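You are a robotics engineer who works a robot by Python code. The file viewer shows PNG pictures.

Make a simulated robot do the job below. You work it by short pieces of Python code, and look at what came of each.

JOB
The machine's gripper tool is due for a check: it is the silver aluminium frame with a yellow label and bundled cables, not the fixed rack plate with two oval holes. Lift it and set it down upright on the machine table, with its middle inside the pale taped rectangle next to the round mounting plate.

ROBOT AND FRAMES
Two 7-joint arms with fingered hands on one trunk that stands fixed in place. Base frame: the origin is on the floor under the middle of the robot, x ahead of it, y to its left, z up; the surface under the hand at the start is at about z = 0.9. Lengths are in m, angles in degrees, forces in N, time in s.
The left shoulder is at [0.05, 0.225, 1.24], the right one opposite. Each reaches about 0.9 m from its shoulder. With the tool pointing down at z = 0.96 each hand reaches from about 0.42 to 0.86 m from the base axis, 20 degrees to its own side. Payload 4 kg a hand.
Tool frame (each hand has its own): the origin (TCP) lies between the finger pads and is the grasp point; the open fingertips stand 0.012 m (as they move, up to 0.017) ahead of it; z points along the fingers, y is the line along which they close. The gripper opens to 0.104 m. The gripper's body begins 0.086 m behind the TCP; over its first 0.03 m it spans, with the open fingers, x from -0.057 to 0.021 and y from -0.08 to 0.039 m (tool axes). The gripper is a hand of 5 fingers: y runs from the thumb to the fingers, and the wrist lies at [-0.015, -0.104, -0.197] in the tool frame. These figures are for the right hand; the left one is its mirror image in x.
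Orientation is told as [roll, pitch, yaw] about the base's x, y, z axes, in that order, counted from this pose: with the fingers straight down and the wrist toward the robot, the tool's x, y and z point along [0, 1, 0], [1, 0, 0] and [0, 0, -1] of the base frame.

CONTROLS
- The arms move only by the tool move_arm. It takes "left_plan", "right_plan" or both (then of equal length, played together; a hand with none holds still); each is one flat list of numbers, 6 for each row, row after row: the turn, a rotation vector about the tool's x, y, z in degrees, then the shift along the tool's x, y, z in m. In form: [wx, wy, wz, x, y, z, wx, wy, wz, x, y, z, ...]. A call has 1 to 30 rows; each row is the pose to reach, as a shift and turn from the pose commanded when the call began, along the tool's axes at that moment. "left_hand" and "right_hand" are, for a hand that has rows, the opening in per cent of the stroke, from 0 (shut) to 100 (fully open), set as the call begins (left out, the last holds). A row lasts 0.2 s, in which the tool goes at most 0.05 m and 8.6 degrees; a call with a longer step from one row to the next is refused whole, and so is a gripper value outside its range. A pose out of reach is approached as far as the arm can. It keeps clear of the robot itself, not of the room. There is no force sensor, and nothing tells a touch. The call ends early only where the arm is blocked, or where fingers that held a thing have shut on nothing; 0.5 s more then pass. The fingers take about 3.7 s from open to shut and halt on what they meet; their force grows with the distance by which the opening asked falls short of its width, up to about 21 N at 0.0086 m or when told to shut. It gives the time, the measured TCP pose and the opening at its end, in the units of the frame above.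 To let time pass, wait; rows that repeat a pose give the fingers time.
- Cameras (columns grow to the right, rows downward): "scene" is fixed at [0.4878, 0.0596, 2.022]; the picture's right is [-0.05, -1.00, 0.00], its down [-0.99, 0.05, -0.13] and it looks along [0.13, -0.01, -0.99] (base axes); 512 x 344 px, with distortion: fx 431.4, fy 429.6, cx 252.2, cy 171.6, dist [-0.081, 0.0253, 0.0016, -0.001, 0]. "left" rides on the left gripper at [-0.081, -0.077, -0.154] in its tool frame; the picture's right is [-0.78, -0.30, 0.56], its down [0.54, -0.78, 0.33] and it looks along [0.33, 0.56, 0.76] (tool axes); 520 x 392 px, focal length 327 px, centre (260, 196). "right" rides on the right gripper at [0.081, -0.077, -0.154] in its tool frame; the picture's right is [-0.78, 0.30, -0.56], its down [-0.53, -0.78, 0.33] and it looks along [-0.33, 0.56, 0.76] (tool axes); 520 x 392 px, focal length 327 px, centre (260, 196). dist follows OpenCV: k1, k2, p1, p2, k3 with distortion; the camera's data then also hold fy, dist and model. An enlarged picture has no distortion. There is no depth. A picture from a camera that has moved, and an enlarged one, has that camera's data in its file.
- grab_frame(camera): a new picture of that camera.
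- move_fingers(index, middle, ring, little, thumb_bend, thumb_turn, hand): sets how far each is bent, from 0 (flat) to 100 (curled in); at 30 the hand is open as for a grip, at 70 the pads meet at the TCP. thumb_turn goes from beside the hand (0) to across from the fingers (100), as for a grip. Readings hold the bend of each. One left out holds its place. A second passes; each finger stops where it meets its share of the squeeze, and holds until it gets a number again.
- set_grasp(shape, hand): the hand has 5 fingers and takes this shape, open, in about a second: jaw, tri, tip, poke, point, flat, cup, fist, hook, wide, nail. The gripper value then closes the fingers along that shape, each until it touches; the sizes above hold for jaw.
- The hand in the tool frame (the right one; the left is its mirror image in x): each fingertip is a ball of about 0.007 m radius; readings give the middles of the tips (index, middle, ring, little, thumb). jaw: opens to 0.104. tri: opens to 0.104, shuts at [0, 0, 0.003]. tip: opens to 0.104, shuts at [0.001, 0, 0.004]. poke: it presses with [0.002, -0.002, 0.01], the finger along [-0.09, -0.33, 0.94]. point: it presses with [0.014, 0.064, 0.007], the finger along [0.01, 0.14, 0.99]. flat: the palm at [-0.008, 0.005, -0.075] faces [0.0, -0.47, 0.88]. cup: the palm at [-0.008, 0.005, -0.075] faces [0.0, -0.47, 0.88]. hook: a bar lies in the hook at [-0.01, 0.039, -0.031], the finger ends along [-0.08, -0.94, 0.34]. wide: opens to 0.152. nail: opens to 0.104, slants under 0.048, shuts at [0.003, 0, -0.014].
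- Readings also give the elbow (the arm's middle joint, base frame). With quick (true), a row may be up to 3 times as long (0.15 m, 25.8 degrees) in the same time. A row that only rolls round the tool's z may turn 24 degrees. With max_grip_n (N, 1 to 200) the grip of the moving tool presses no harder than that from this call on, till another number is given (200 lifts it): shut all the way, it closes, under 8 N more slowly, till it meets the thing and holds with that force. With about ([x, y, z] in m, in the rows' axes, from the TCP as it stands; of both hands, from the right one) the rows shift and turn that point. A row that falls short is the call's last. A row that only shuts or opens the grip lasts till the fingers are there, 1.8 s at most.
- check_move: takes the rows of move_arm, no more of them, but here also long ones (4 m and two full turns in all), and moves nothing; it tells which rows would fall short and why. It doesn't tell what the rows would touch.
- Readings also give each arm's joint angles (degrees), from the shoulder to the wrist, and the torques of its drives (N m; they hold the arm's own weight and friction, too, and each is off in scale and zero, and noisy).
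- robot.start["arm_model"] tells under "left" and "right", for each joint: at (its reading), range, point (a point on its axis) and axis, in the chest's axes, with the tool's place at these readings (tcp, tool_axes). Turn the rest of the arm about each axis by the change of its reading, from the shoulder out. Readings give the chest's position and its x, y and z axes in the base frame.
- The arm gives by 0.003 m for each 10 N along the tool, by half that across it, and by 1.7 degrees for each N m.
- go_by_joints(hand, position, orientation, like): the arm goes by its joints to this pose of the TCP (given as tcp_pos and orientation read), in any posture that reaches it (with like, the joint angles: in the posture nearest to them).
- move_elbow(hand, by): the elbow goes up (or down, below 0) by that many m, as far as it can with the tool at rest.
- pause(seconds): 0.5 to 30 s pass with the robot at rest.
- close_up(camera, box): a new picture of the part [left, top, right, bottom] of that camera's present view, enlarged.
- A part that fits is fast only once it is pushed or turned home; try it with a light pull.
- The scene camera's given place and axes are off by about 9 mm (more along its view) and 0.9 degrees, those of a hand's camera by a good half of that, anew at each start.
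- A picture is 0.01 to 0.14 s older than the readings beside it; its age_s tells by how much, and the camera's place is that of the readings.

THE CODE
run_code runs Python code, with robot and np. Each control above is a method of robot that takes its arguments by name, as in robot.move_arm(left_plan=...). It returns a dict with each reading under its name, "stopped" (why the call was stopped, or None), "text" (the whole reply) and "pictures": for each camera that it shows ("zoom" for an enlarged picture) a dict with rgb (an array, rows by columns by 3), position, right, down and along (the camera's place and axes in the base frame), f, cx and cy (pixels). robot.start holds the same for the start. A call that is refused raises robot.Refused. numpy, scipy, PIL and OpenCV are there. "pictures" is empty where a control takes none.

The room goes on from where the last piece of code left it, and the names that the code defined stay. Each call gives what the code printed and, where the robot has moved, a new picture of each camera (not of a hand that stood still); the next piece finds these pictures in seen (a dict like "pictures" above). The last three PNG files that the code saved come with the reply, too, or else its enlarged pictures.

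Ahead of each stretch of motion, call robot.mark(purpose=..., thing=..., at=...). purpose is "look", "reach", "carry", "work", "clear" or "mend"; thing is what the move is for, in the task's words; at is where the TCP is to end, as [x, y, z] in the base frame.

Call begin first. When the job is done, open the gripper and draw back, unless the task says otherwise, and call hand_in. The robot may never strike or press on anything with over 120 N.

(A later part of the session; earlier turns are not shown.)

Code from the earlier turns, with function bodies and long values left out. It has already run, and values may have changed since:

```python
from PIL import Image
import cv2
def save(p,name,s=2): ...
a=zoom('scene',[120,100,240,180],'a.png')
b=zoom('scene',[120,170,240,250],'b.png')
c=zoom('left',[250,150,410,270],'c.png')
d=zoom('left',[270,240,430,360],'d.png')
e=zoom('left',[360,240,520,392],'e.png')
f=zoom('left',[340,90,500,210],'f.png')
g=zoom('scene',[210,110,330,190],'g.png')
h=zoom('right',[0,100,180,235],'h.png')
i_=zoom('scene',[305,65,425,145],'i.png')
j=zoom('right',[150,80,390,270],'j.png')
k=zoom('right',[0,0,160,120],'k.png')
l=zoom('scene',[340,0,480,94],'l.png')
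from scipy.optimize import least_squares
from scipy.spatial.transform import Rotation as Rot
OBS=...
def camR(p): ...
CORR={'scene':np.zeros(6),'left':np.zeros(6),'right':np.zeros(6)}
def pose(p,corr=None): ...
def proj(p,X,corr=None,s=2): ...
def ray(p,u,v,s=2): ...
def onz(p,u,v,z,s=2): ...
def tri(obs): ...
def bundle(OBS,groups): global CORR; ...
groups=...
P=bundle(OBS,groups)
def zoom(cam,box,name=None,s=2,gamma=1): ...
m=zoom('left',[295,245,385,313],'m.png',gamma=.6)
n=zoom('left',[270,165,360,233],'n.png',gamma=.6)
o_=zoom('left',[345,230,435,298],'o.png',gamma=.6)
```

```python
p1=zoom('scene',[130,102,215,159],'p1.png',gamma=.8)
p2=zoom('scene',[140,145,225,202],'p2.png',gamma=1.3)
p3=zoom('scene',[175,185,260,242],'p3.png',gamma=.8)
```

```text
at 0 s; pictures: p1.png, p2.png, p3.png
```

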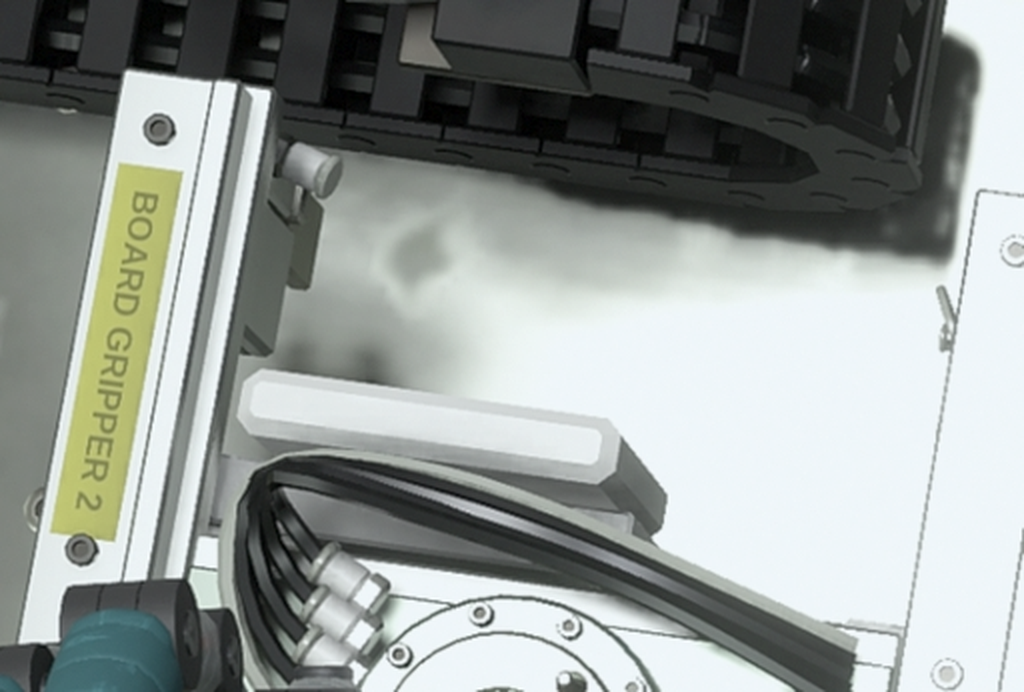

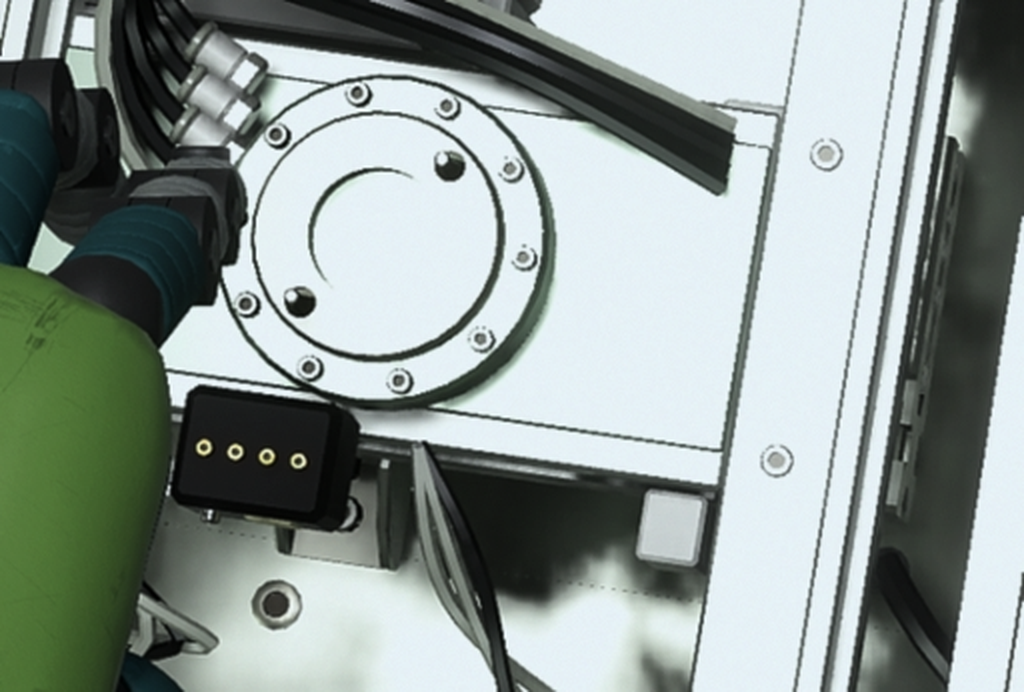

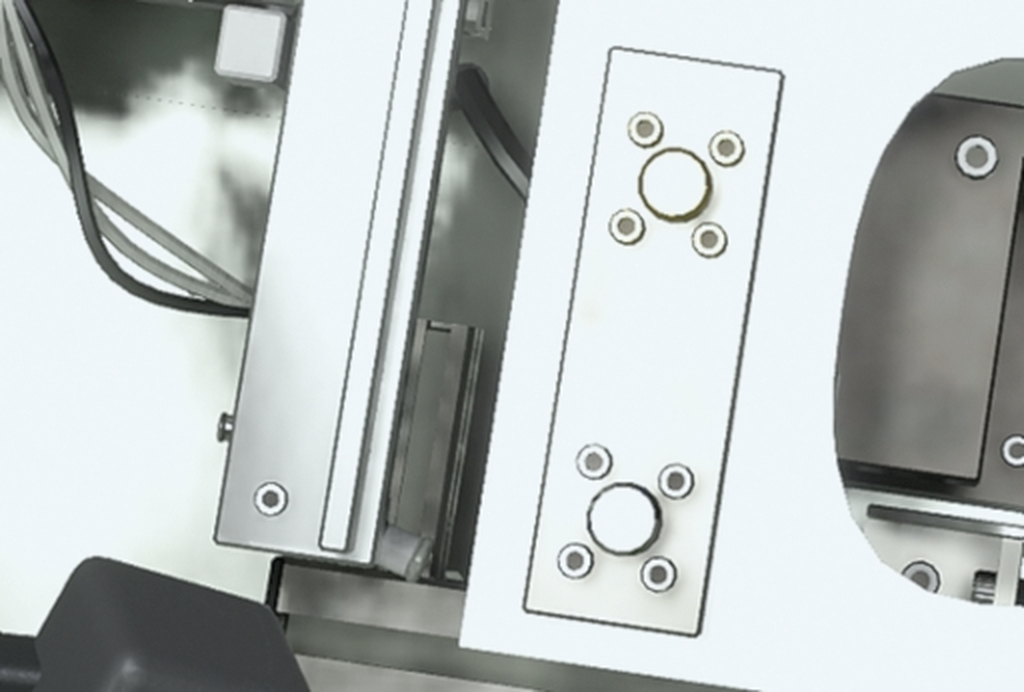

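```python
Fs=np.array([P['F%d'%q] for q in range(1,10)])
A=np.c_[2*Fs[:,:2],np.ones(9)]; s_=np.linalg.lstsq(A,(Fs[:,:2]**2).sum(1),rcond=None)[0]
C0=np.array([s_[0],s_[1],0]); print(C0,np.sqrt(s_[2]+s_[0]**2+s_[1]**2))
U=P['R1']-P['R4'];U[2]=0;U/=np.linalg.norm(U);V=np.cross([0,0,1],U);print(U,np.degrees(np.arctan2(U[1],U[0])))
def uv(X): X=np.array(X)-C0; return np.array([X@U,X@V,X[2]]).round(4)
def W(u,v,z): return C0+u*U+v*V+np.array([0,0,z])
for nme in ['L1','L2','R1','R2','R4','G1','G4','blkL','blkR','sq','rackFL','rackFR','T1','T2','T3','T4','Tscrew']: print(nme,uv(P[nme]))
def T(name,obs):
    X=tri(obs); print(name,uv(X),[float(np.linalg.norm(proj(p,X)-[u,v]).round(1)) for p,u,v in obs]); return X
T('R3',[(p2,776,459),(o_,796,41)])
T('plate near R corner',[(p2,722,449),(o_,682,73)])
T('beam near R corner',[(p2,717,485),(o_,710,140)])
T('cable start',[(p2,420,444),(o_,152,300)])
T('Rrail near L corner',[(p3,216,541),(e,648,510)])
T('Rrail near R corner',[(p3,372,563),(e,820,482)])
T('Rrail far L corner',[(a,779,156),(f,172,272)])
T('Rrail ridge far',[(a,860,165),(f,270,202)])
T('Lrail far L corner',[(p1,126,71),(c,95,199)])
T('Lrail ridge far',[(p1,227,82),(n,42,92)])
T('Lrail far R',[(p1,271,90),(n,118,91)])
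T('knob',[(p1,328,176),(n,277,205)])
T('pin1',[(p2,447,160),(n,808,550)])
T('cable end',[(p2,724,193),(c,866,330)])
T('cable end2',[(p2,736,120),(c,848,262)])
T('cable top',[(p1,270,466),(n,255,490)])
T('fit1',[(p2,205,40),(n,400,606)])
T('blk low',[(p1,666,497),(n,928,400)])
T('conn',[(p2,318,513),(m,581,303)])
T('conn',[(p2,180,497),(m,352,364)])
T('conn',[(p2,330,409),(m,538,124)])
T('bracket',[(p2,398,566),(m,910,510)])
T('bracket',[(p2,280,552),(m,728,553)])
for nme,uu,vv in [('plate far R',770,148),('beam far R',780,115),('beam far',500,108),('plate near L',168,371),('beam near L',165,407)]:
    print(nme,uv(onz(p2,uu,vv,1.03)))
for nme,uu,vv in [('flange',384,75),('fl',542,240),('fl',380,402),('fl',219,240)]:
    print(nme,uv(onz(p2,uu,vv,1.047)))
```

```text
[0.64624593 0.24482132 0.        ] 0.027978978795705392
[ 0.97910255 -0.20336714  0.        ] -11.733929506592629
L1 [0.1158 0.0918 1.0351]
L2 [0.0305 0.0915 1.0352]
R1 [ 0.1161 -0.0798  1.0353]
R2 [ 0.0308 -0.0798  1.0353]
R4 [-0.1299 -0.0798  1.0352]
G1 [-0.0448  0.0245  1.057 ]
G4 [-0.0449  0.0064  1.0573]
blkL [0.0638 0.0608 1.0471]
blkR [ 0.0623 -0.0093  1.0494]
sq [-0.0448 -0.0616  1.0318]
rackFL [ 0.1411 -0.119   1.031 ]
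rackFR [ 0.141  -0.3175  1.031 ]
T1 [ 0.3259 -0.3626  0.8944]
T2 [ 0.3263 -0.5631  0.8944]
T3 [ 0.1759 -0.5629  0.8944]
T4 [ 0.176  -0.3631  0.8944]
Tscrew [-0.0634  0.0428  0.8907]
R3 [-0.0296 -0.0798  1.0357] [0.5, 1.0]
plate near R corner [-0.0291 -0.069   1.0351] [0.5, 1.1]
beam near R corner [-0.036  -0.069   1.0339] [0.2, 0.4]
cable start [-0.037  -0.0126  1.0405] [0.5, 0.8]
Rrail near L corner [-0.1393 -0.0704  1.0323] [1.5, 1.7]
Rrail near R corner [-0.1392 -0.0998  1.0265] [0.6, 0.8]
Rrail far L corner [ 0.1266 -0.0704  1.0347] [0.4, 0.5]
Rrail ridge far [ 0.1249 -0.0941  1.0448] [0.4, 0.6]
Lrail far L corner [0.1267 0.1008 1.0335] [0.5, 0.4]
Lrail ridge far [0.1248 0.0775 1.0438] [0.1, 0.1]
Lrail far R [0.1273 0.0717 1.0327] [0.5, 0.7]
knob [0.1189 0.0654 1.0024] [1.7, 2.4]
pin1 [ 0.0149 -0.0122  1.0619] [2.5, 4.4]
cable end [ 0.0194 -0.0618  1.0402] [2.0, 2.1]
cable end2 [ 0.0338 -0.0623  1.0405] [0.9, 1.0]
cable top [0.0476 0.051  1.0603] [0.4, 0.7]
fit1 [0.0331 0.0409 1.0473] [3.2, 5.0]
blk low [ 0.0683 -0.0076  0.9726] [1.4, 2.2]
conn [-0.0545  0.0012  1.0584] [3.5, 6.5]
conn [-0.0551  0.026   1.0614] [0.5, 0.9]
conn [-0.0339  0.0035  1.0514] [0.8, 1.4]
bracket [-0.0517  0.0181  0.8894] [0.6, 0.9]
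bracket [-0.0527  0.0427  0.8957] [1.1, 1.6]
plate far R [ 0.0309 -0.068   1.03  ]
beam far R [ 0.0376 -0.0689  1.03  ]
beam far [ 0.0311 -0.0146  1.03  ]
plate near L [-0.0292  0.0404  1.03  ]
beam near L [-0.0363  0.0397  1.03  ]
flange [0.0316 0.0052 1.047 ]
fl [ 0.0044 -0.0302  1.047 ]
fl [-0.0308 -0.0049  1.047 ]
fl [-0.0045  0.0309  1.047 ]
at 0 s; pictures: none, as the robot has not moved
```

```python
q1=zoom('scene',[0,90,180,240],'q1.png')
q2=zoom('left',[0,0,260,196],'q2.png',gamma=.8)
q3=zoom('left',[60,240,260,392],'q3.png',gamma=.8)
```

```text
at 0 s; pictures: q1.png, q2.png, q3.png
```

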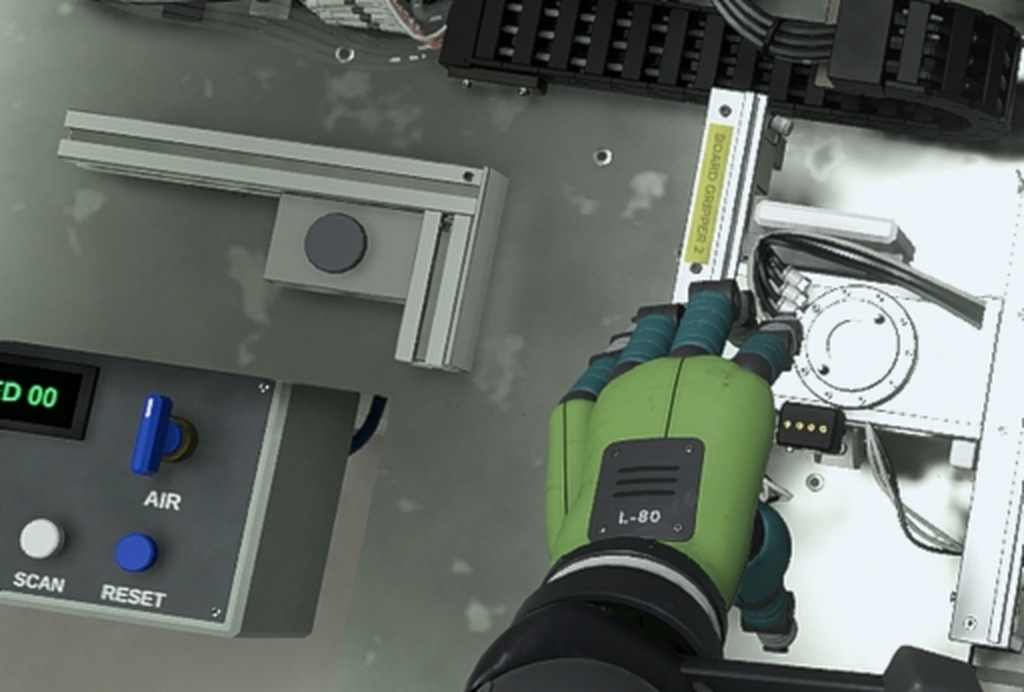

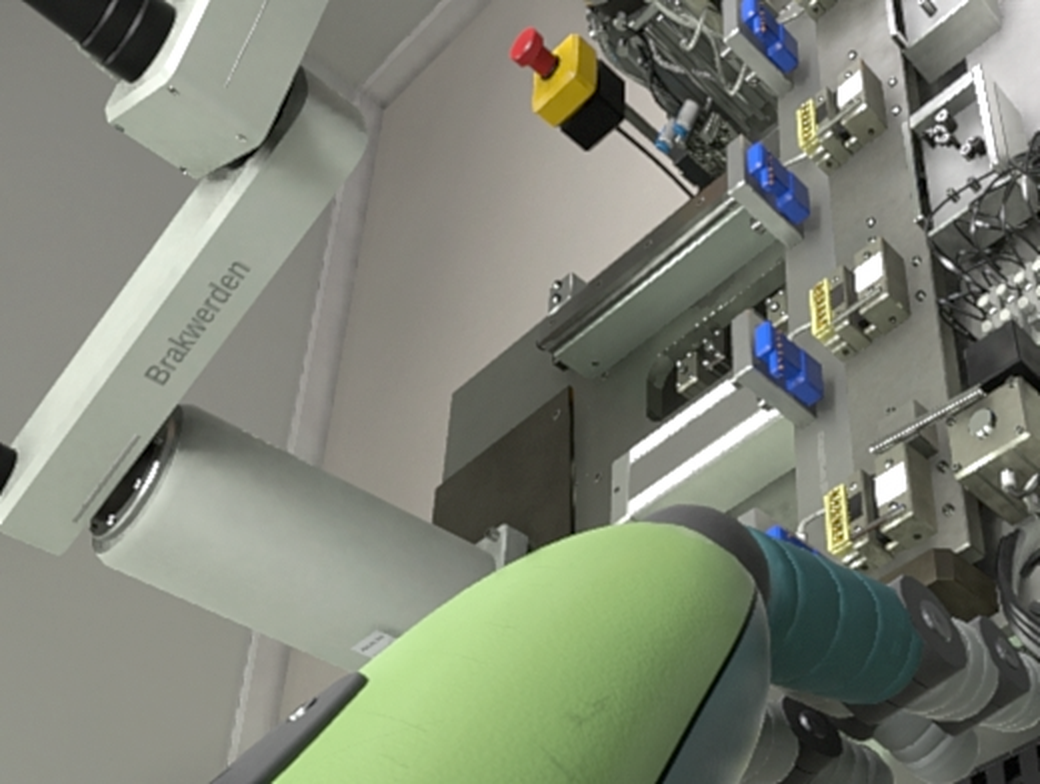

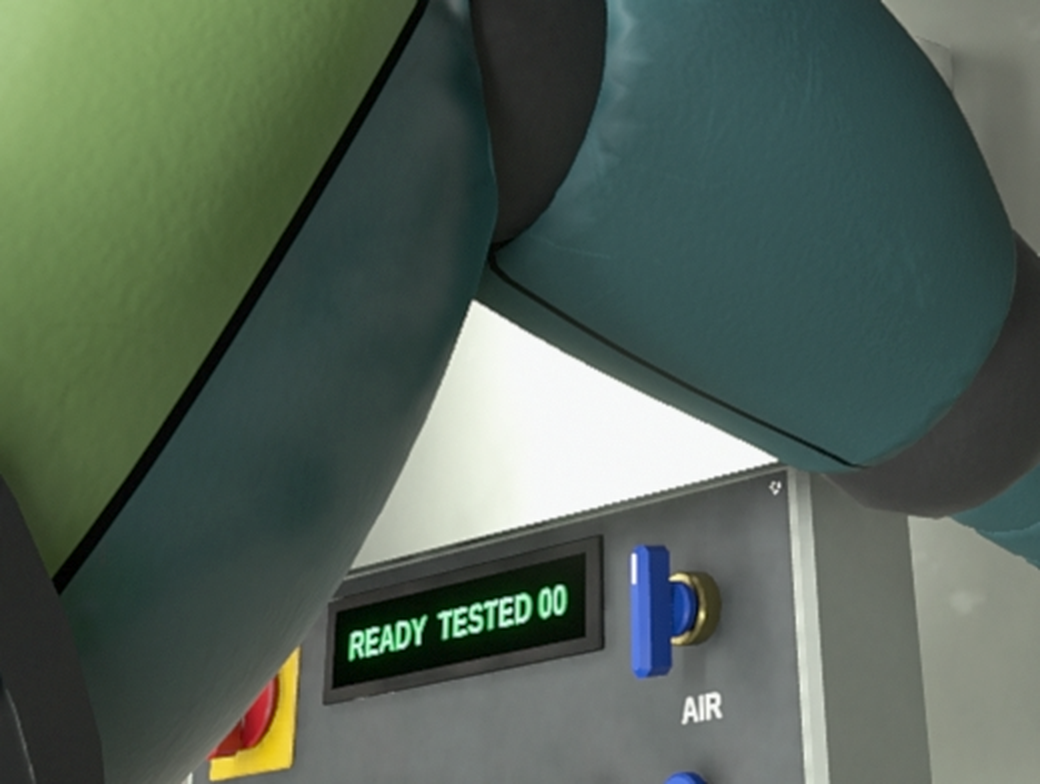

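```python
print('box',tri([(q1,264,386),(q3,775,487)]),tri([(q1,157,400),(q3,648,550)]))
R0=np.array([[0,1,0],[1,0,0],[0,0,-1.]]).T
def RM(rpy): return Rot.from_euler('xyz',rpy,degrees=True).as_matrix()@R0
def RPY(R): return Rot.from_matrix(R@R0.T).as_euler('xyz',degrees=True)
CMD={hh:(np.array(robot.start[hh+'_tcp_pos']),RM(robot.start[hh+'_orientation'])) for hh in('left','right')}
def rows(hh,poses):
    p0,Rr=CMD[hh]; out=[]
    for p,R in poses: out+=list(np.degrees(Rot.from_matrix(Rr.T@R).as_rotvec()))+list(Rr.T@(np.array(p)-p0))
    return [float(x) for x in out]
def line(A_,B_,N,ease=True):
    out=[]; rv=Rot.from_matrix(A_[1].T@B_[1]).as_rotvec()
    for q in range(1,N+1):
        t=q/N
        if ease: t=0.5*t+0.5*(3*t*t-2*t**3)
        out.append((np.array(A_[0])*(1-t)+np.array(B_[0])*t,A_[1]@Rot.from_rotvec(rv*t).as_matrix()))
    return out
def show(r,hands):
    print('t',r['time'],'stopped',r['stopped'])
    for hh in hands:
        for kk in('tcp_pos','orientation','grip_width','bend','fingertips','joint angles','joint torques','elbow'): print(hh,kk,r[hh+'_'+kk])
def go(left=None,right=None,**kw):
    ar={}
    if left: ar['left_plan']=rows('left',left)
    if right: ar['right_plan']=rows('right',right)
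    r=robot.move_arm(**ar,**kw)
    if left: CMD['left']=left[-1]
    if right: CMD['right']=right[-1]
    show(r,[hh for hh,x in(('left',left),('right',right)) if x]); print(r['text'][:200].split('time:')[0])
    return r
Lgoal=(np.array([0.48,0.55,1.17]),RM([0,-20,-50]))
print(robot.check_move(left_plan=rows('left',line(CMD['left'],Lgoal,10)))['text'])
for pos,rpy in [([.646,.245,1.02],[0,0,-12]),([.646,.245,1.02],[10,0,-12]),([.646,.245,1.02],[15,0,-12]),([.646,.245,1.20],[10,0,-12]),([.646,.245,1.20],[15,0,-12]),([.646,.245,1.20],[10,-15,-12]),([.646,.245,1.20],[0,-20,-12]),([.798,-.26,1.02],[10,-15,-12]),([.798,-.26,1.2],[10,-15,-12]),([.798,-.26,1.2],[0,0,-12])]:
    print(pos,rpy,robot.check_move(right_plan=rows('right',[(pos,RM(rpy))]))['text'])
```

```text
box [0.6742826  0.64247318 0.85483068] [0.66628226 0.69215126 0.88235411]
every row is in reach
left fingertips at the last pose, as now bent (base frame): [[0.511, 0.503, 1.188], [0.525, 0.513, 1.187], [0.538, 0.525, 1.191], [0.543, 0.541, 1.208], [0.445, 0.592, 1.149]]
[0.646, 0.245, 1.02] [0, 0, -12] right hand would fall short: row 1 (row 1: joint 2 at its end (1 is at the shoulder); short by 0.042 m and 1.0 degrees; no clear posture reaches the last pose from here; it does with the tool turned by [29.0, -6.0, 0.0] degrees about the base axes)
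right fingertips at the last pose, as now bent (base frame): [[0.702, 0.24, 1.018], [0.7, 0.224, 1.016], [0.696, 0.207, 1.02], [0.691, 0.193, 1.039], [0.587, 0.259, 1.019]]
[0.646, 0.245, 1.02] [10, 0, -12] right hand would fall short: row 1 (row 1: joint 2 at its end (1 is at the shoulder); short by 0.006 m and 0.0 degrees; no clear posture reaches the last pose from here; it does with the tool turned by [15.0, -3.0, 0.0] degrees about the base axes)
right fingertips at the last pose, as now bent (base frame): [[0.702, 0.241, 1.019], [0.7, 0.224, 1.015], [0.696, 0.207, 1.016], [0.691, 0.19, 1.032], [0.587, 0.259, 1.019]]
[0.646, 0.245, 1.02] [15, 0, -12] every row is in reach
right fingertips at the last pose, as now bent (base frame): [[0.702, 0.241, 1.019], [0.7, 0.225, 1.014], [0.697, 0.208, 1.013], [0.691, 0.189, 1.028], [0.587, 0.259, 1.019]]
[0.646, 0.245, 1.2] [10, 0, -12] right hand would fall short: row 1 (row 1: the arm would meet the other arm; short by 0.041 m and 2.0 degrees; no clear posture reaches the last pose from here; it does with the tool turned by [15.0, -3.0, 0.0] degrees about the base axes)
right fingertips at the last pose, as now bent (base frame): [[0.702, 0.241, 1.199], [0.7, 0.224, 1.195], [0.696, 0.207, 1.196], [0.691, 0.19, 1.212], [0.587, 0.259, 1.199]]
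[0.646, 0.245, 1.2] [15, 0, -12] right hand would fall short: row 1 (row 1: the arm would meet the other arm; short by 0.028 m and 1.0 degrees; no clear posture reaches the last pose from here; it does with the tool turned by [15.0, -3.0, 0.0] degrees about the base axes)
right fingertips at the last pose, as now bent (base frame): [[0.702, 0.241, 1.199], [0.7, 0.225, 1.194], [0.697, 0.208, 1.193], [0.691, 0.189, 1.208], [0.587, 0.259, 1.199]]
[0.646, 0.245, 1.2] [10, -15, -12] right hand would fall short: row 1 (row 1: the arm would meet the other arm; short by 0.047 m and 2.0 degrees; no clear posture reaches the last pose from here; it does with the tool turned by [23.0, 16.0, 9.0] degrees about the base axes)
right fingertips at the last pose, as now bent (base frame): [[0.701, 0.241, 1.214], [0.7, 0.224, 1.21], [0.696, 0.207, 1.211], [0.686, 0.191, 1.226], [0.589, 0.258, 1.183]]
[0.646, 0.245, 1.2] [0, -20, -12] right hand would fall short: row 1 (row 1: the arm would meet the other arm; short by 0.071 m and 4.0 degrees; no clear posture reaches the last pose from here; it does with the tool turned by [28.0, -6.0, 10.0] degrees about the base axes)
right fingertips at the last pose, as now bent (base frame): [[0.7, 0.241, 1.218], [0.698, 0.224, 1.217], [0.693, 0.207, 1.221], [0.682, 0.195, 1.238], [0.591, 0.258, 1.178]]
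[0.798, -0.26, 1.02] [10, -15, -12] every row is in reach
right fingertips at the last pose, as now bent (base frame): [[0.854, -0.264, 1.033], [0.853, -0.28, 1.03], [0.849, -0.297, 1.031], [0.839, -0.314, 1.046], [0.742, -0.246, 1.003]]
[0.798, -0.26, 1.2] [10, -15, -12] every row is in reach
right fingertips at the last pose, as now bent (base frame): [[0.854, -0.264, 1.213], [0.853, -0.28, 1.21], [0.849, -0.297, 1.211], [0.839, -0.314, 1.226], [0.742, -0.246, 1.183]]
[0.798, -0.26, 1.2] [0, 0, -12] every row is in reach
right fingertips at the last pose, as now bent (base frame): [[0.856, -0.264, 1.197], [0.853, -0.281, 1.196], [0.85, -0.298, 1.2], [0.844, -0.312, 1.219], [0.74, -0.246, 1.198]]
at 0 s; pictures: scene
```

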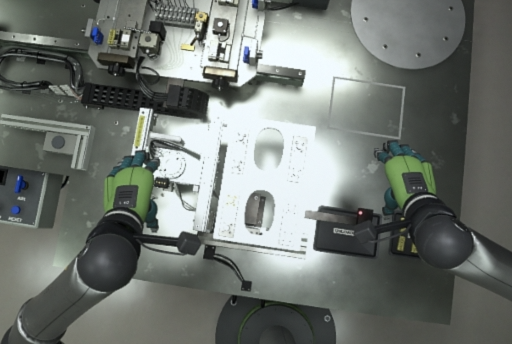

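```python
Lgoal=(np.array([0.49,0.55,1.14]),RM([0,-20,-50]))
robot.mark(purpose='clear',thing='gripper tool',at=list(Lgoal[0]))
r=go(left=line(CMD['left'],Lgoal,10))
```

```text
t 2.5 stopped None
left tcp_pos [0.4905, 0.55, 1.1402]
left orientation [-0.1, -20.1, -49.7]
left grip_width 0.1038
left bend [30.0, 30.0, 30.0, 30.0, 30.0, 97.0]
left fingertips [[-0.0062, 0.058, 0.0024], [0.011, 0.0587, 0.0044], [0.0279, 0.0602, 0.0006], [0.0436, 0.0568, -0.0184], [-0.0002, -0.0593, 0.0021]]
left joint angles [52.0, 85.6, -39.1, 70.4, 135.4, -77.5, -67.3]
left joint torques [10.99, 6.2, 10.8, 2.7, 0.66, 0.36, 0.22]
left elbow [0.0879, 0.5702, 1.2284]
at 2 s; pictures: scene, left
```

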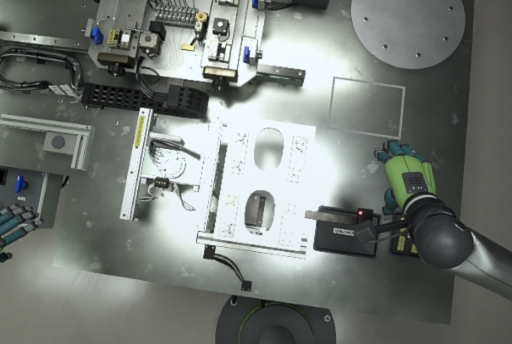

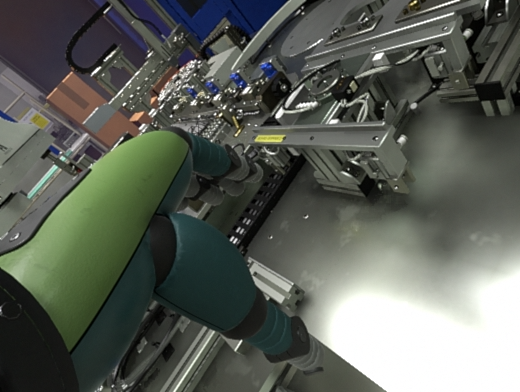

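```python
s1=zoom('left',[240,10,500,206],'s1.png',gamma=.7)
s2=zoom('left',[270,40,400,138],'s2.png',gamma=.7)
s3=zoom('left',[290,110,420,208],'s3.png',gamma=.7)
```

```text
at 2 s; pictures: s1.png, s2.png, s3.png
```

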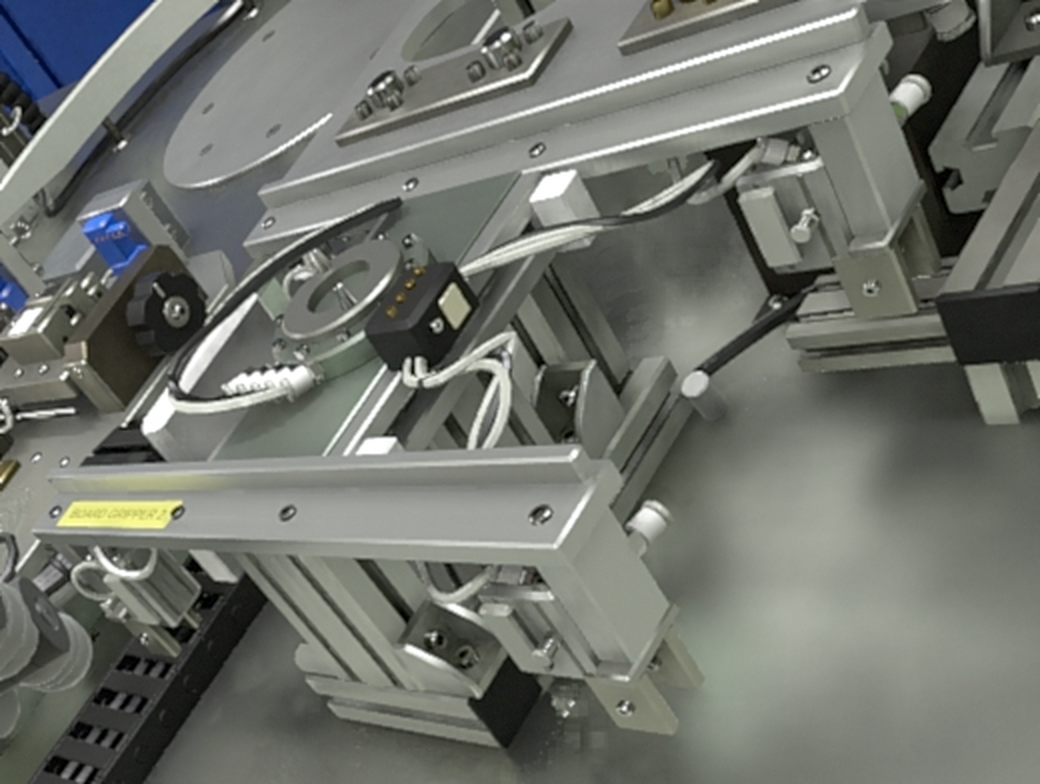

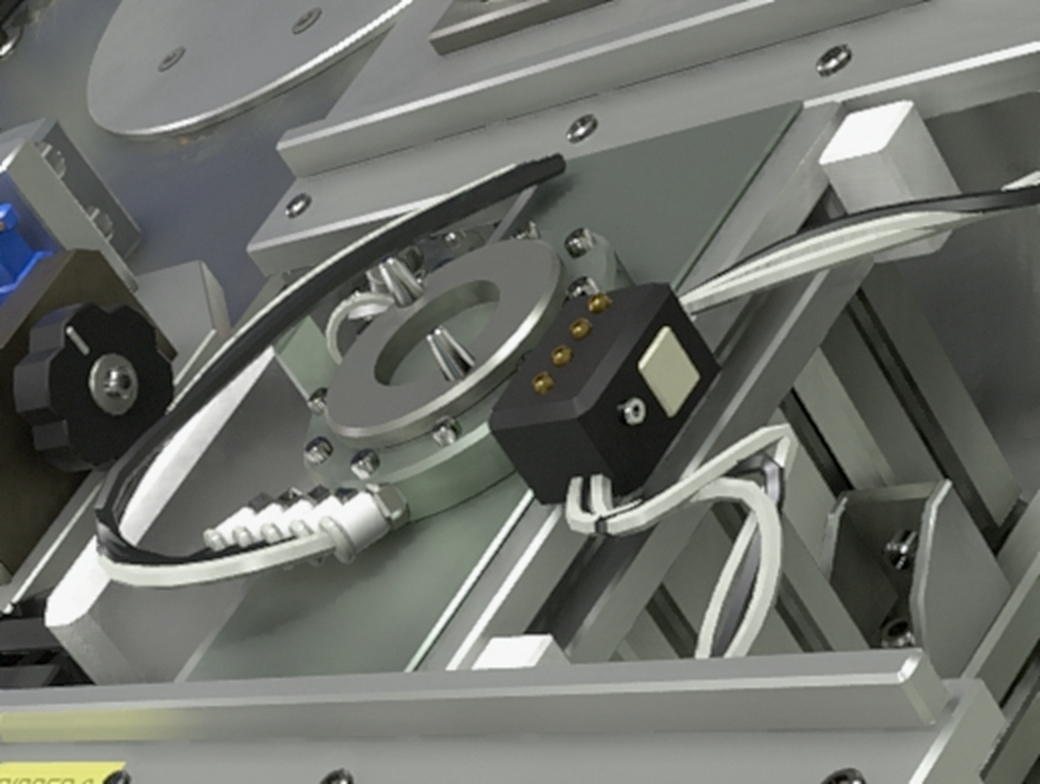

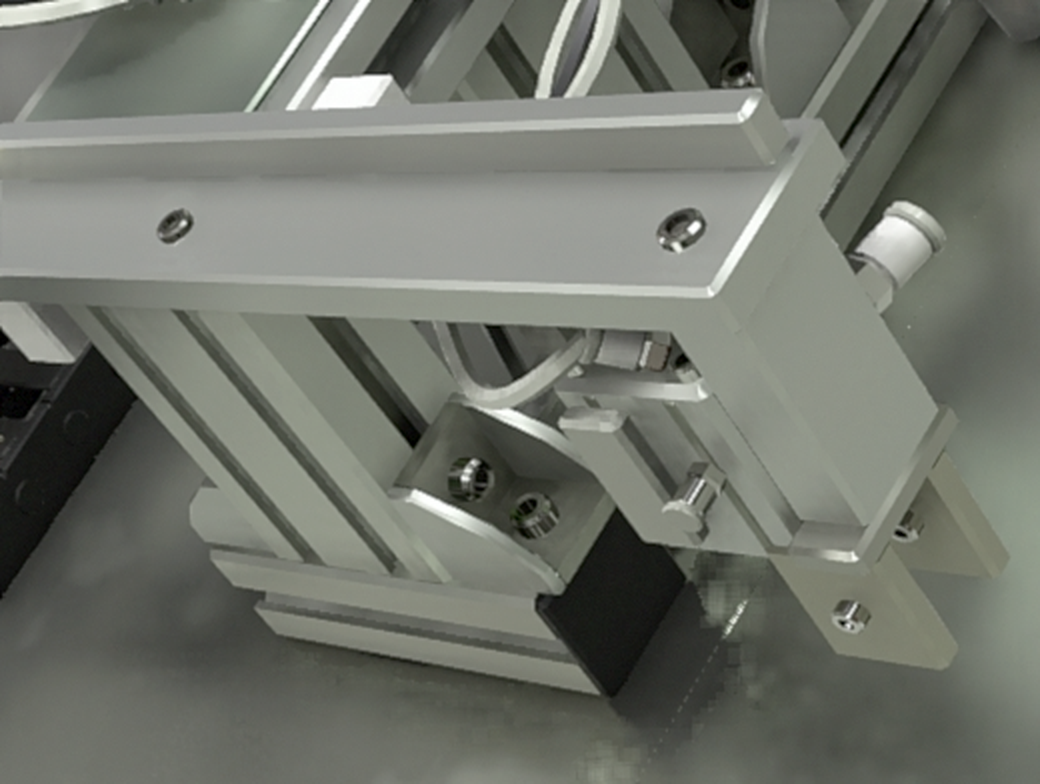

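```python
t1=zoom('scene',[105,150,225,230],'t1.png')
OBS['R1'].append((s2,297,204));OBS['R2'].append((s2,581,127));OBS['R3']=[(p2,776,459),(o_,796,41),(s2,833,59)];OBS['R4'].append((s1,819,72))
OBS['L1'].append((s1,56,511));OBS['L2'].append((s1,178,511))
OBS['G1'].append((s2,540,380));OBS['G4'].append((s2,598,299));OBS['sq'].append((s2,867,131))
P=bundle(OBS,groups)
def level(pics,target,name,fov=30,size=(1100,800),gamma=.7):
    o,_=pose(pics[0]); zz=np.array(target)-o; zz/=np.linalg.norm(zz); xx=np.cross(zz,[0,0,1]); xx/=np.linalg.norm(xx); yy=np.cross(zz,xx)
    ff=size[0]/2/np.tan(np.radians(fov/2)); gx,gy=np.meshgrid(np.arange(size[0])+.5,np.arange(size[1])+.5)
    D=zz+((gx-size[0]/2)/ff)[...,None]*xx+((gy-size[1]/2)/ff)[...,None]*yy
    out=np.zeros((size[1],size[0],3),np.uint8)
    for p in pics:
        q=(proj(p,o+D,s=1)-.5).astype(np.float32); H_,W_=p['rgb'].shape[:2]
        im=cv2.remap(p['rgb'],q[...,0],q[...,1],cv2.INTER_CUBIC); mk=(q[...,0]>1)&(q[...,0]<W_-2)&(q[...,1]>1)&(q[...,1]<H_-2); out[mk]=im[mk]
    Image.fromarray((255*(out/255.)**gamma).astype(np.uint8)).save(name)
    CORR['none']=np.zeros(6)
    return dict(position=o,right=xx,down=yy,along=zz,f=ff/2,cx=size[0]/4,cy=size[1]/4,cam='none',rgb=out)
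tiles=[zoom('left',[x,y,x+100,y+75]) for x in(230,310,390) for y in (0,60,120,170)]
lv=level([s1]+tiles,W(0,0,.99),'lv.png',fov=44)
lv2=level([s1]+tiles,W(0.04,0.05,1.0),'lv2.png',fov=20)
```

```text
scene [-0.14 -0.4  -0.07] [-0.0057  0.0029  0.    ]
left [ 0.07 -0.55 -0.08] [ 0.0021  0.0065 -0.0024]
right [ 0.12 -0.79 -0.5 ] [-0.0005 -0.001  -0.0007]
L1 [0.7723 0.3164 1.0353] [0.3, 0.7, 2.3]
L2 [0.6887 0.3329 1.0353] [0.6, 0.4, 1.4]
R1 [0.7389 0.1482 1.0352] [0.6, 0.7, 1.6]
R2 [0.6554 0.1649 1.0351] [0.6, 0.7, 0.5, 0.9]
R4 [0.498  0.1964 1.0351] [1.1, 0.2, 0.9]
F1 [0.6655 0.2355 1.05  ] [0.9, 0.7]
F2 [0.6529 0.2239 1.0501] [1.1, 0.8]
F3 [0.6356 0.2218 1.05  ] [0.4, 0.3]
F4 [0.6204 0.2301 1.0501] [0.8, 0.6]
F5 [0.6132 0.246  1.05  ] [0.4, 0.3]
F6 [0.6165 0.2629 1.05  ] [0.4, 0.3]
F7 [0.6295 0.2748 1.05  ] [0.6, 0.4]
F8 [0.6689 0.2523 1.05  ] [0.5, 0.4]
F9 [0.6615 0.2681 1.05  ] [0.3, 0.2]
G1 [0.602  0.2821 1.0566] [0.6, 0.9, 1.2]
G4 [0.5983 0.2643 1.0566] [0.5, 0.3, 0.1]
Tscrew [0.5862 0.3025 0.8969] [0.2, 0.2]
ra1 [0.7071 0.0935 1.0427] [0.6, 0.4]
ra2 [0.7029 0.0782 1.0427] [0.4, 0.2, 0.4]
ra3 [0.6888 0.0979 1.0426] [0.2, 0.1]
ra4 [0.6854 0.0822 1.0426] [0.6, 0.4]
rb1 [0.6451 0.1059 1.0426] [0.3, 0.2]
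rb2 [0.6407 0.0905 1.0427] [0.5, 0.2]
rb3 [0.6269 0.1101 1.0427] [0.6, 0.3]
rb4 [0.6234 0.0947 1.0426] [0.1, 0.1]
rc1 [ 0.6802 -0.0411  1.0426] [0.3, 0.2]
rc2 [ 0.6756 -0.0564  1.0426] [0.7, 0.5]
rc3 [ 0.6618 -0.0369  1.0426] [0.3, 0.2]
rc4 [ 0.6587 -0.0522  1.0427] [0.4, 0.3]
rd1 [ 0.6183 -0.0287  1.0427] [0.6, 0.3]
rd2 [ 0.6138 -0.044   1.0426] [0.3, 0.2]
rd3 [ 0.6001 -0.0246  1.0426] [0.2, 0.1]
rd4 [ 0.5968 -0.0399  1.0426] [0.3, 0.2]
rackFR [ 0.7169 -0.0899  1.0301] [0.8, 0.6]
rackFL [0.7562 0.1049 1.0302] [0.2, 0.2]
spR [0.7168 0.0671 1.0366] [0.8, 0.6, 0.5]
spL [0.7236 0.0996 1.0361] [0.8, 0.7, 0.3]
T1 [ 0.8895 -0.1702  0.8919] [0.4, 0.6]
T2 [ 0.8504 -0.3669  0.8919] [0.1, 0.2]
T3 [ 0.7029 -0.3375  0.8919] [0.5, 0.7]
T4 [ 0.7424 -0.1413  0.8919] [0.5, 0.6]
P1 [ 1.051  -0.2742  0.8985] [0.1, 0.2]
P2 [ 0.9665 -0.3198  0.8985] [0.2, 0.2]
blkL [0.7153 0.2962 1.0475] [1.2, 0.9]
blkR [0.7002 0.2278 1.0493] [0.2, 0.2]
sq [0.585  0.1976 1.0309] [0.6, 0.4, 0.4]
R3 [0.5964 0.1767 1.0349] [0.8, 0.5, 0.5]
at 2 s; pictures: t1.png, lv.png, lv2.png
```

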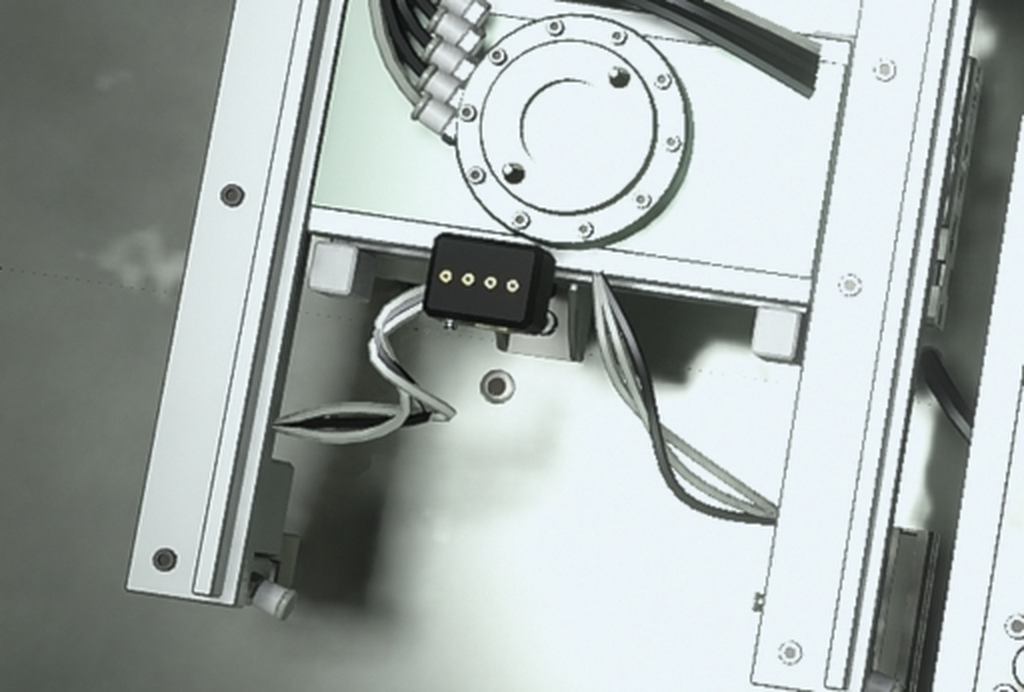

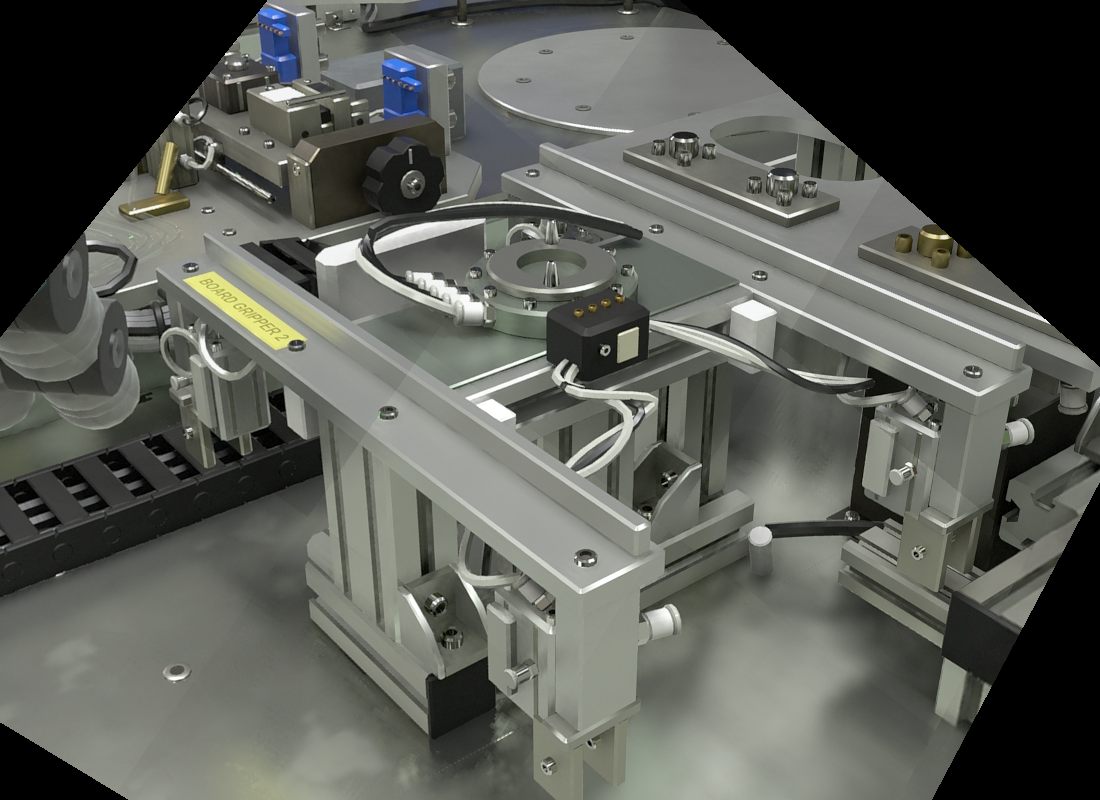

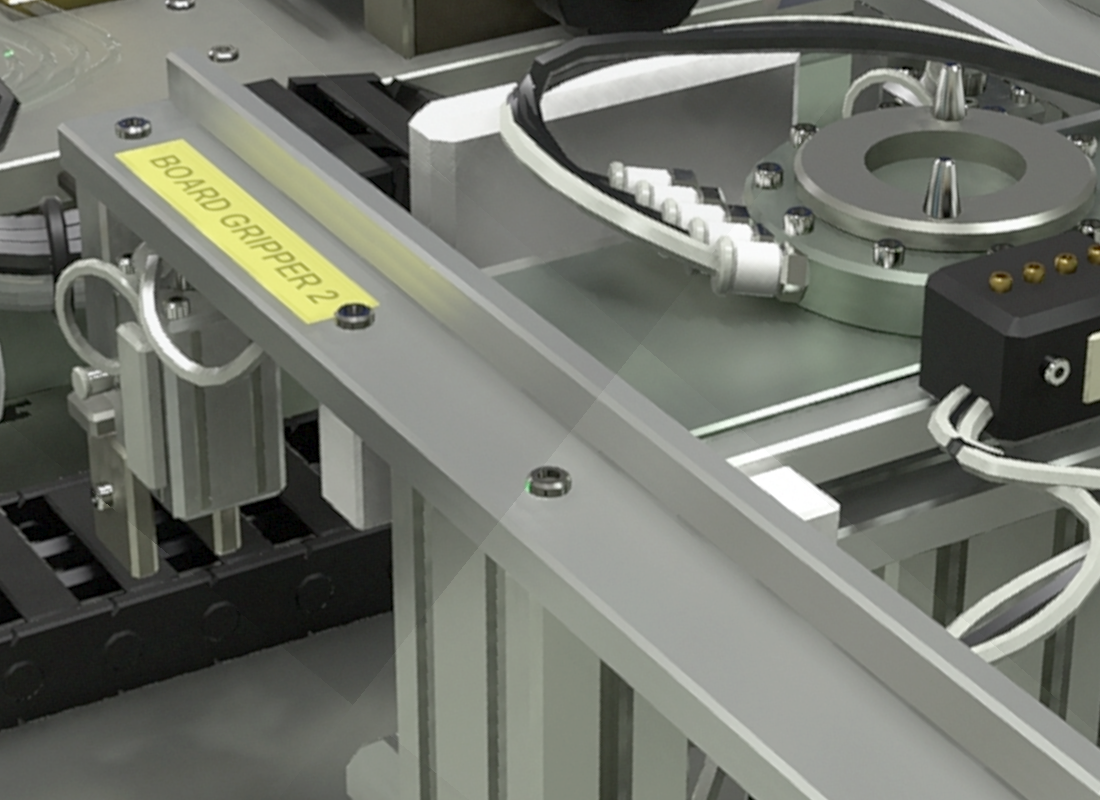

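```python
def setframe():
    global C0,U,V
    Fs=np.array([P['F%d'%q] for q in range(1,10)])
    A=np.c_[2*Fs[:,:2],np.ones(9)]; s_=np.linalg.lstsq(A,(Fs[:,:2]**2).sum(1),rcond=None)[0]
    C0=np.array([s_[0],s_[1],0]); U=P['R1']-P['R4'];U[2]=0;U/=np.linalg.norm(U);V=np.cross([0,0,1],U);print(C0,np.degrees(np.arctan2(U[1],U[0])))
OBS['L3']=[(t1,232,194),(s3,175,224)];OBS['L4']=[(t1,164,559),(s3,682,227)]
OBS['Ts2']=[(q1,602,156),(c,82,531),(lv,177,671)]
OBS['P1'].append((lv,523,80));OBS['P2'].append((lv,584,107))
import io,contextlib
buf=io.StringIO()
with contextlib.redirect_stdout(buf): P=bundle(OBS,groups)
print('\n'.join(x for x in buf.getvalue().split('\n') if x[:1] in 'sLRTPl' or x.startswith('right')))
setframe()
def onp(p,uu,vv,ax,val):
    o,dd=ray(p,uu,vv); nrm={'u':U,'v':V,'z':np.array([0,0,1.])}[ax]
    return uv(o+dd*(val-(o-C0)@nrm)/(dd@nrm))
for nme,p,uu,vv,ax,val in [('beam top',s2,840,103,'u',-.036),('beam bot',s2,870,265,'u',-.036),('beam bot2',s2,620,630,'u',-.036),('slot up',s2,550,590,'u',-.036),('slot low',s2,590,605,'u',-.036),
 ('conn bot',s2,720,370,'u',-.056),('conn bot2',s2,630,500,'u',-.056),('conn top',s2,578,418,'u',-.056),('conn top2',s2,668,284,'u',-.056),
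 ('blk bot',lv2,360,527,'v',.064),('blk top',lv2,440,140,'z',1.047),('blk top',lv2,410,125,'z',1.047),('blk top r',lv2,797,55,'z',1.047),
 ('foot1',lv,432,737,'z',.895),('foot2',lv,310,615,'z',.895),('foot3',lv,495,708,'z',.895),('foot4',lv,750,550,'z',.895),('foot5',lv,660,597,'z',.895),('pin',lv,762,568,'z',.895),
 ('jaw near L',s3,950,665,'u',-.139),('jaw near R',lv,940,592,'u',-.139),('jaw far',lv2,145,575,'v',.097),('rack foot',lv,840,580,'z',.895),('rackbar',lv,945,600,'u',-.142),('rackbar',lv,1000,640,'u',-.172)]:
    print(nme,onp(p,uu,vv,ax,val))
T('rackbar',[(p3,277,560),(e,716,526),(lv,944,598)])
T('rackfoot',[(p3,484,330),(e,768,266)])
T('knobR',[(p3,418,558),(e,858,470),(lv,1027,432)])
T('jawL',[(t1,298,537),(d,415,665)])
```

```text
Traceback (most recent call last):
  File "code6", line 53, in bundle
    s=least_squares(res,x0,loss='soft_l1',x_scale=0.01)
  File "code6", line 47, in res
    for p,u,v in OBS[n]: r+=list((proj(p,P[n],corr)-[u,v])/1.5)
                                  ~~~~^^^^^^^^^^^^^
  File "code6", line 29, in proj
    o,R=pose(p,corr); q=(np.array(X)-o)@R
        ~~~~^^^^^^^^
  File "code6", line 26, in pose
    cc=(corr or CORR)[p['cam']]; R=camR(p)
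       ~~~~~~~~~~~~~~^^^^^^^^^^
KeyError: 'none'
at 2 s; pictures: none, as the robot has not moved
```

```python
def pose(p,corr=None):
    if 'parent' in p:
        o,R=pose(p['parent'],corr); return o,R@p['rel']
    cc=(corr or CORR)[p['cam']]; R=camR(p)
    return np.array(p['position'])+R@cc[3:], R@Rot.from_rotvec(cc[:3]).as_matrix()
def attach(v,par): v['rel']=pose(par)[1].T@camR(v); v['parent']=par; return v
attach(lv,s1);attach(lv2,s1)
buf=io.StringIO()
with contextlib.redirect_stdout(buf): P=bundle(OBS,groups)
print('\n'.join(x for x in buf.getvalue().split('\n') if x[:1] in 'sLRTPl' or x.startswith('right')))
setframe()
def onp(p,uu,vv,ax,val):
    o,dd=ray(p,uu,vv); nrm={'u':U,'v':V,'z':np.array([0,0,1.])}[ax]
    return uv(o+dd*(val-(o-C0)@nrm)/(dd@nrm))
for nme,p,uu,vv,ax,val in [('beam top',s2,840,103,'u',-.036),('beam bot',s2,870,265,'u',-.036),('beam bot2',s2,620,630,'u',-.036),('slot up',s2,550,590,'u',-.036),('slot low',s2,590,605,'u',-.036),
 ('conn bot',s2,720,370,'u',-.056),('conn bot2',s2,630,500,'u',-.056),('conn top',s2,578,418,'u',-.056),('conn top2',s2,668,284,'u',-.056),
 ('blk bot',lv2,360,527,'v',.064),('blk top',lv2,440,140,'z',1.047),('blk top',lv2,410,125,'z',1.047),('blk top r',lv2,797,55,'z',1.047),
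 ('foot1',lv,432,737,'z',.895),('foot2',lv,310,615,'z',.895),('foot3',lv,495,708,'z',.895),('foot4',lv,750,550,'z',.895),('foot5',lv,660,597,'z',.895),('pin',lv,762,568,'z',.895),
 ('jaw near L',s3,950,665,'u',-.139),('jaw near R',lv,940,592,'u',-.139),('jaw far',lv2,145,575,'v',.097),('rack foot',lv,840,580,'z',.895),('rackbar',lv,945,600,'u',-.142),('rackbar',lv,1000,640,'u',-.172)]:
    print(nme,onp(p,uu,vv,ax,val))
T('rackbar',[(p3,277,560),(e,716,526),(lv,944,598)])
T('rackfoot',[(p3,484,330),(e,768,266)])
T('knobR',[(p3,418,558),(e,858,470),(lv,1027,432)])
T('jawL',[(t1,298,537),(d,415,665)])
lv3=attach(level([s1]+tiles,W(-0.04,-0.03,0.98),'lv3.png',fov=20),s1)
lv4=attach(level([s1]+tiles,W(-0.13,-0.09,0.97),'lv4.png',fov=20),s1)
```

```text
scene [-0.15 -0.17 -0.08] [-0.0086  0.0034 -0.0007]
left [-0.04 -0.17 -0.09] [ 0.0007  0.0062 -0.0018]
right [ 0.19 -0.52 -0.6 ] [-0.0015  0.0006 -0.0013]
L1 [0.7719 0.3158 1.0332] [1.0, 0.3, 2.9]
L2 [0.6882 0.3323 1.0334] [0.8, 0.1, 1.2]
R1 [0.7387 0.1473 1.0331] [0.9, 0.9, 4.6]
R2 [0.655  0.1641 1.0332] [0.8, 1.0, 0.6, 2.4]
R4 [0.4971 0.1958 1.0336] [1.0, 0.3, 1.5]
Tscrew [0.5859 0.3026 0.8902] [0.8, 0.6]
spR [0.7163 0.0661 1.0355] [0.6, 0.6, 0.5]
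spL [0.7231 0.0986 1.0348] [0.5, 0.5, 0.3]
T1 [ 0.8883 -0.1717  0.8939] [0.6, 0.8]
T2 [ 0.8495 -0.3685  0.894 ] [0.3, 0.6]
T3 [ 0.702 -0.339  0.894] [0.8, 1.2]
T4 [ 0.7412 -0.1428  0.8939] [0.9, 1.0]
P1 [ 1.0495 -0.2754  0.9017] [0.6, 0.4, 60.3]
P2 [ 0.9652 -0.3209  0.9015] [0.4, 0.6, 109.3]
sq [0.5843 0.1969 1.0293] [0.6, 0.5, 0.7]
R3 [0.5958 0.176  1.0332] [0.8, 0.4, 0.2]
L3 [0.6294 0.3442 1.0336] [0.1, 0.1]
L4 [0.5313 0.3641 1.0341] [2.7, 0.8]
Ts2 [0.7892 0.4258 0.8888] [1.0, 1.4, 193.5]

[0.64048991 0.2486064  0.        ] -11.347667513070565
beam top [-0.036  -0.0693  1.0311]
beam bot [-0.036  -0.0571  1.0054]
beam bot2 [-0.036   0.0327  1.0069]
slot up [-0.036   0.0398  1.024 ]
slot low [-0.036   0.0349  1.0153]
conn bot [-0.056   0.0034  1.0349]
conn bot2 [-0.056   0.0327  1.0353]
conn top [-0.056   0.0324  1.0527]
conn top2 [-0.056   0.0033  1.053 ]
blk bot [0.0851 0.064  0.9574]
blk top [0.0549 0.0624 1.047 ]
blk top [0.0627 0.0638 1.047 ]
blk top r [ 0.0552 -0.009   1.047 ]
foot1 [-0.0373  0.0865  0.895 ]
foot2 [0.0531 0.0863 0.895 ]
foot3 [-0.0394  0.0589  0.895 ]
foot4 [-0.0284 -0.0909  0.895 ]
foot5 [-0.0283 -0.0365  0.895 ]
pin [-0.041  -0.0854  0.895 ]
jaw near L [-0.139   0.1025  0.9514]
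jaw near R [-0.139  -0.0694  0.9498]
jaw far [0.1101 0.097  0.9439]
rack foot [-0.0679 -0.1058  0.895 ]
rackbar [-0.142  -0.0687  0.9483]
rackbar [-0.172  -0.0577  0.9552]
rackbar [-0.1424 -0.0722  0.9469] [6.0, 8.0, 7.5]
rackfoot [-0.0899 -0.1048  0.9281] [3.2, 3.4]
knobR [-0.1382 -0.1066  1.0035] [2.0, 2.0, 1.7]
jawL [-0.1192  0.0802  0.9453] [0.7, 1.0]
at 2 s; pictures: lv3.png, lv4.png
```

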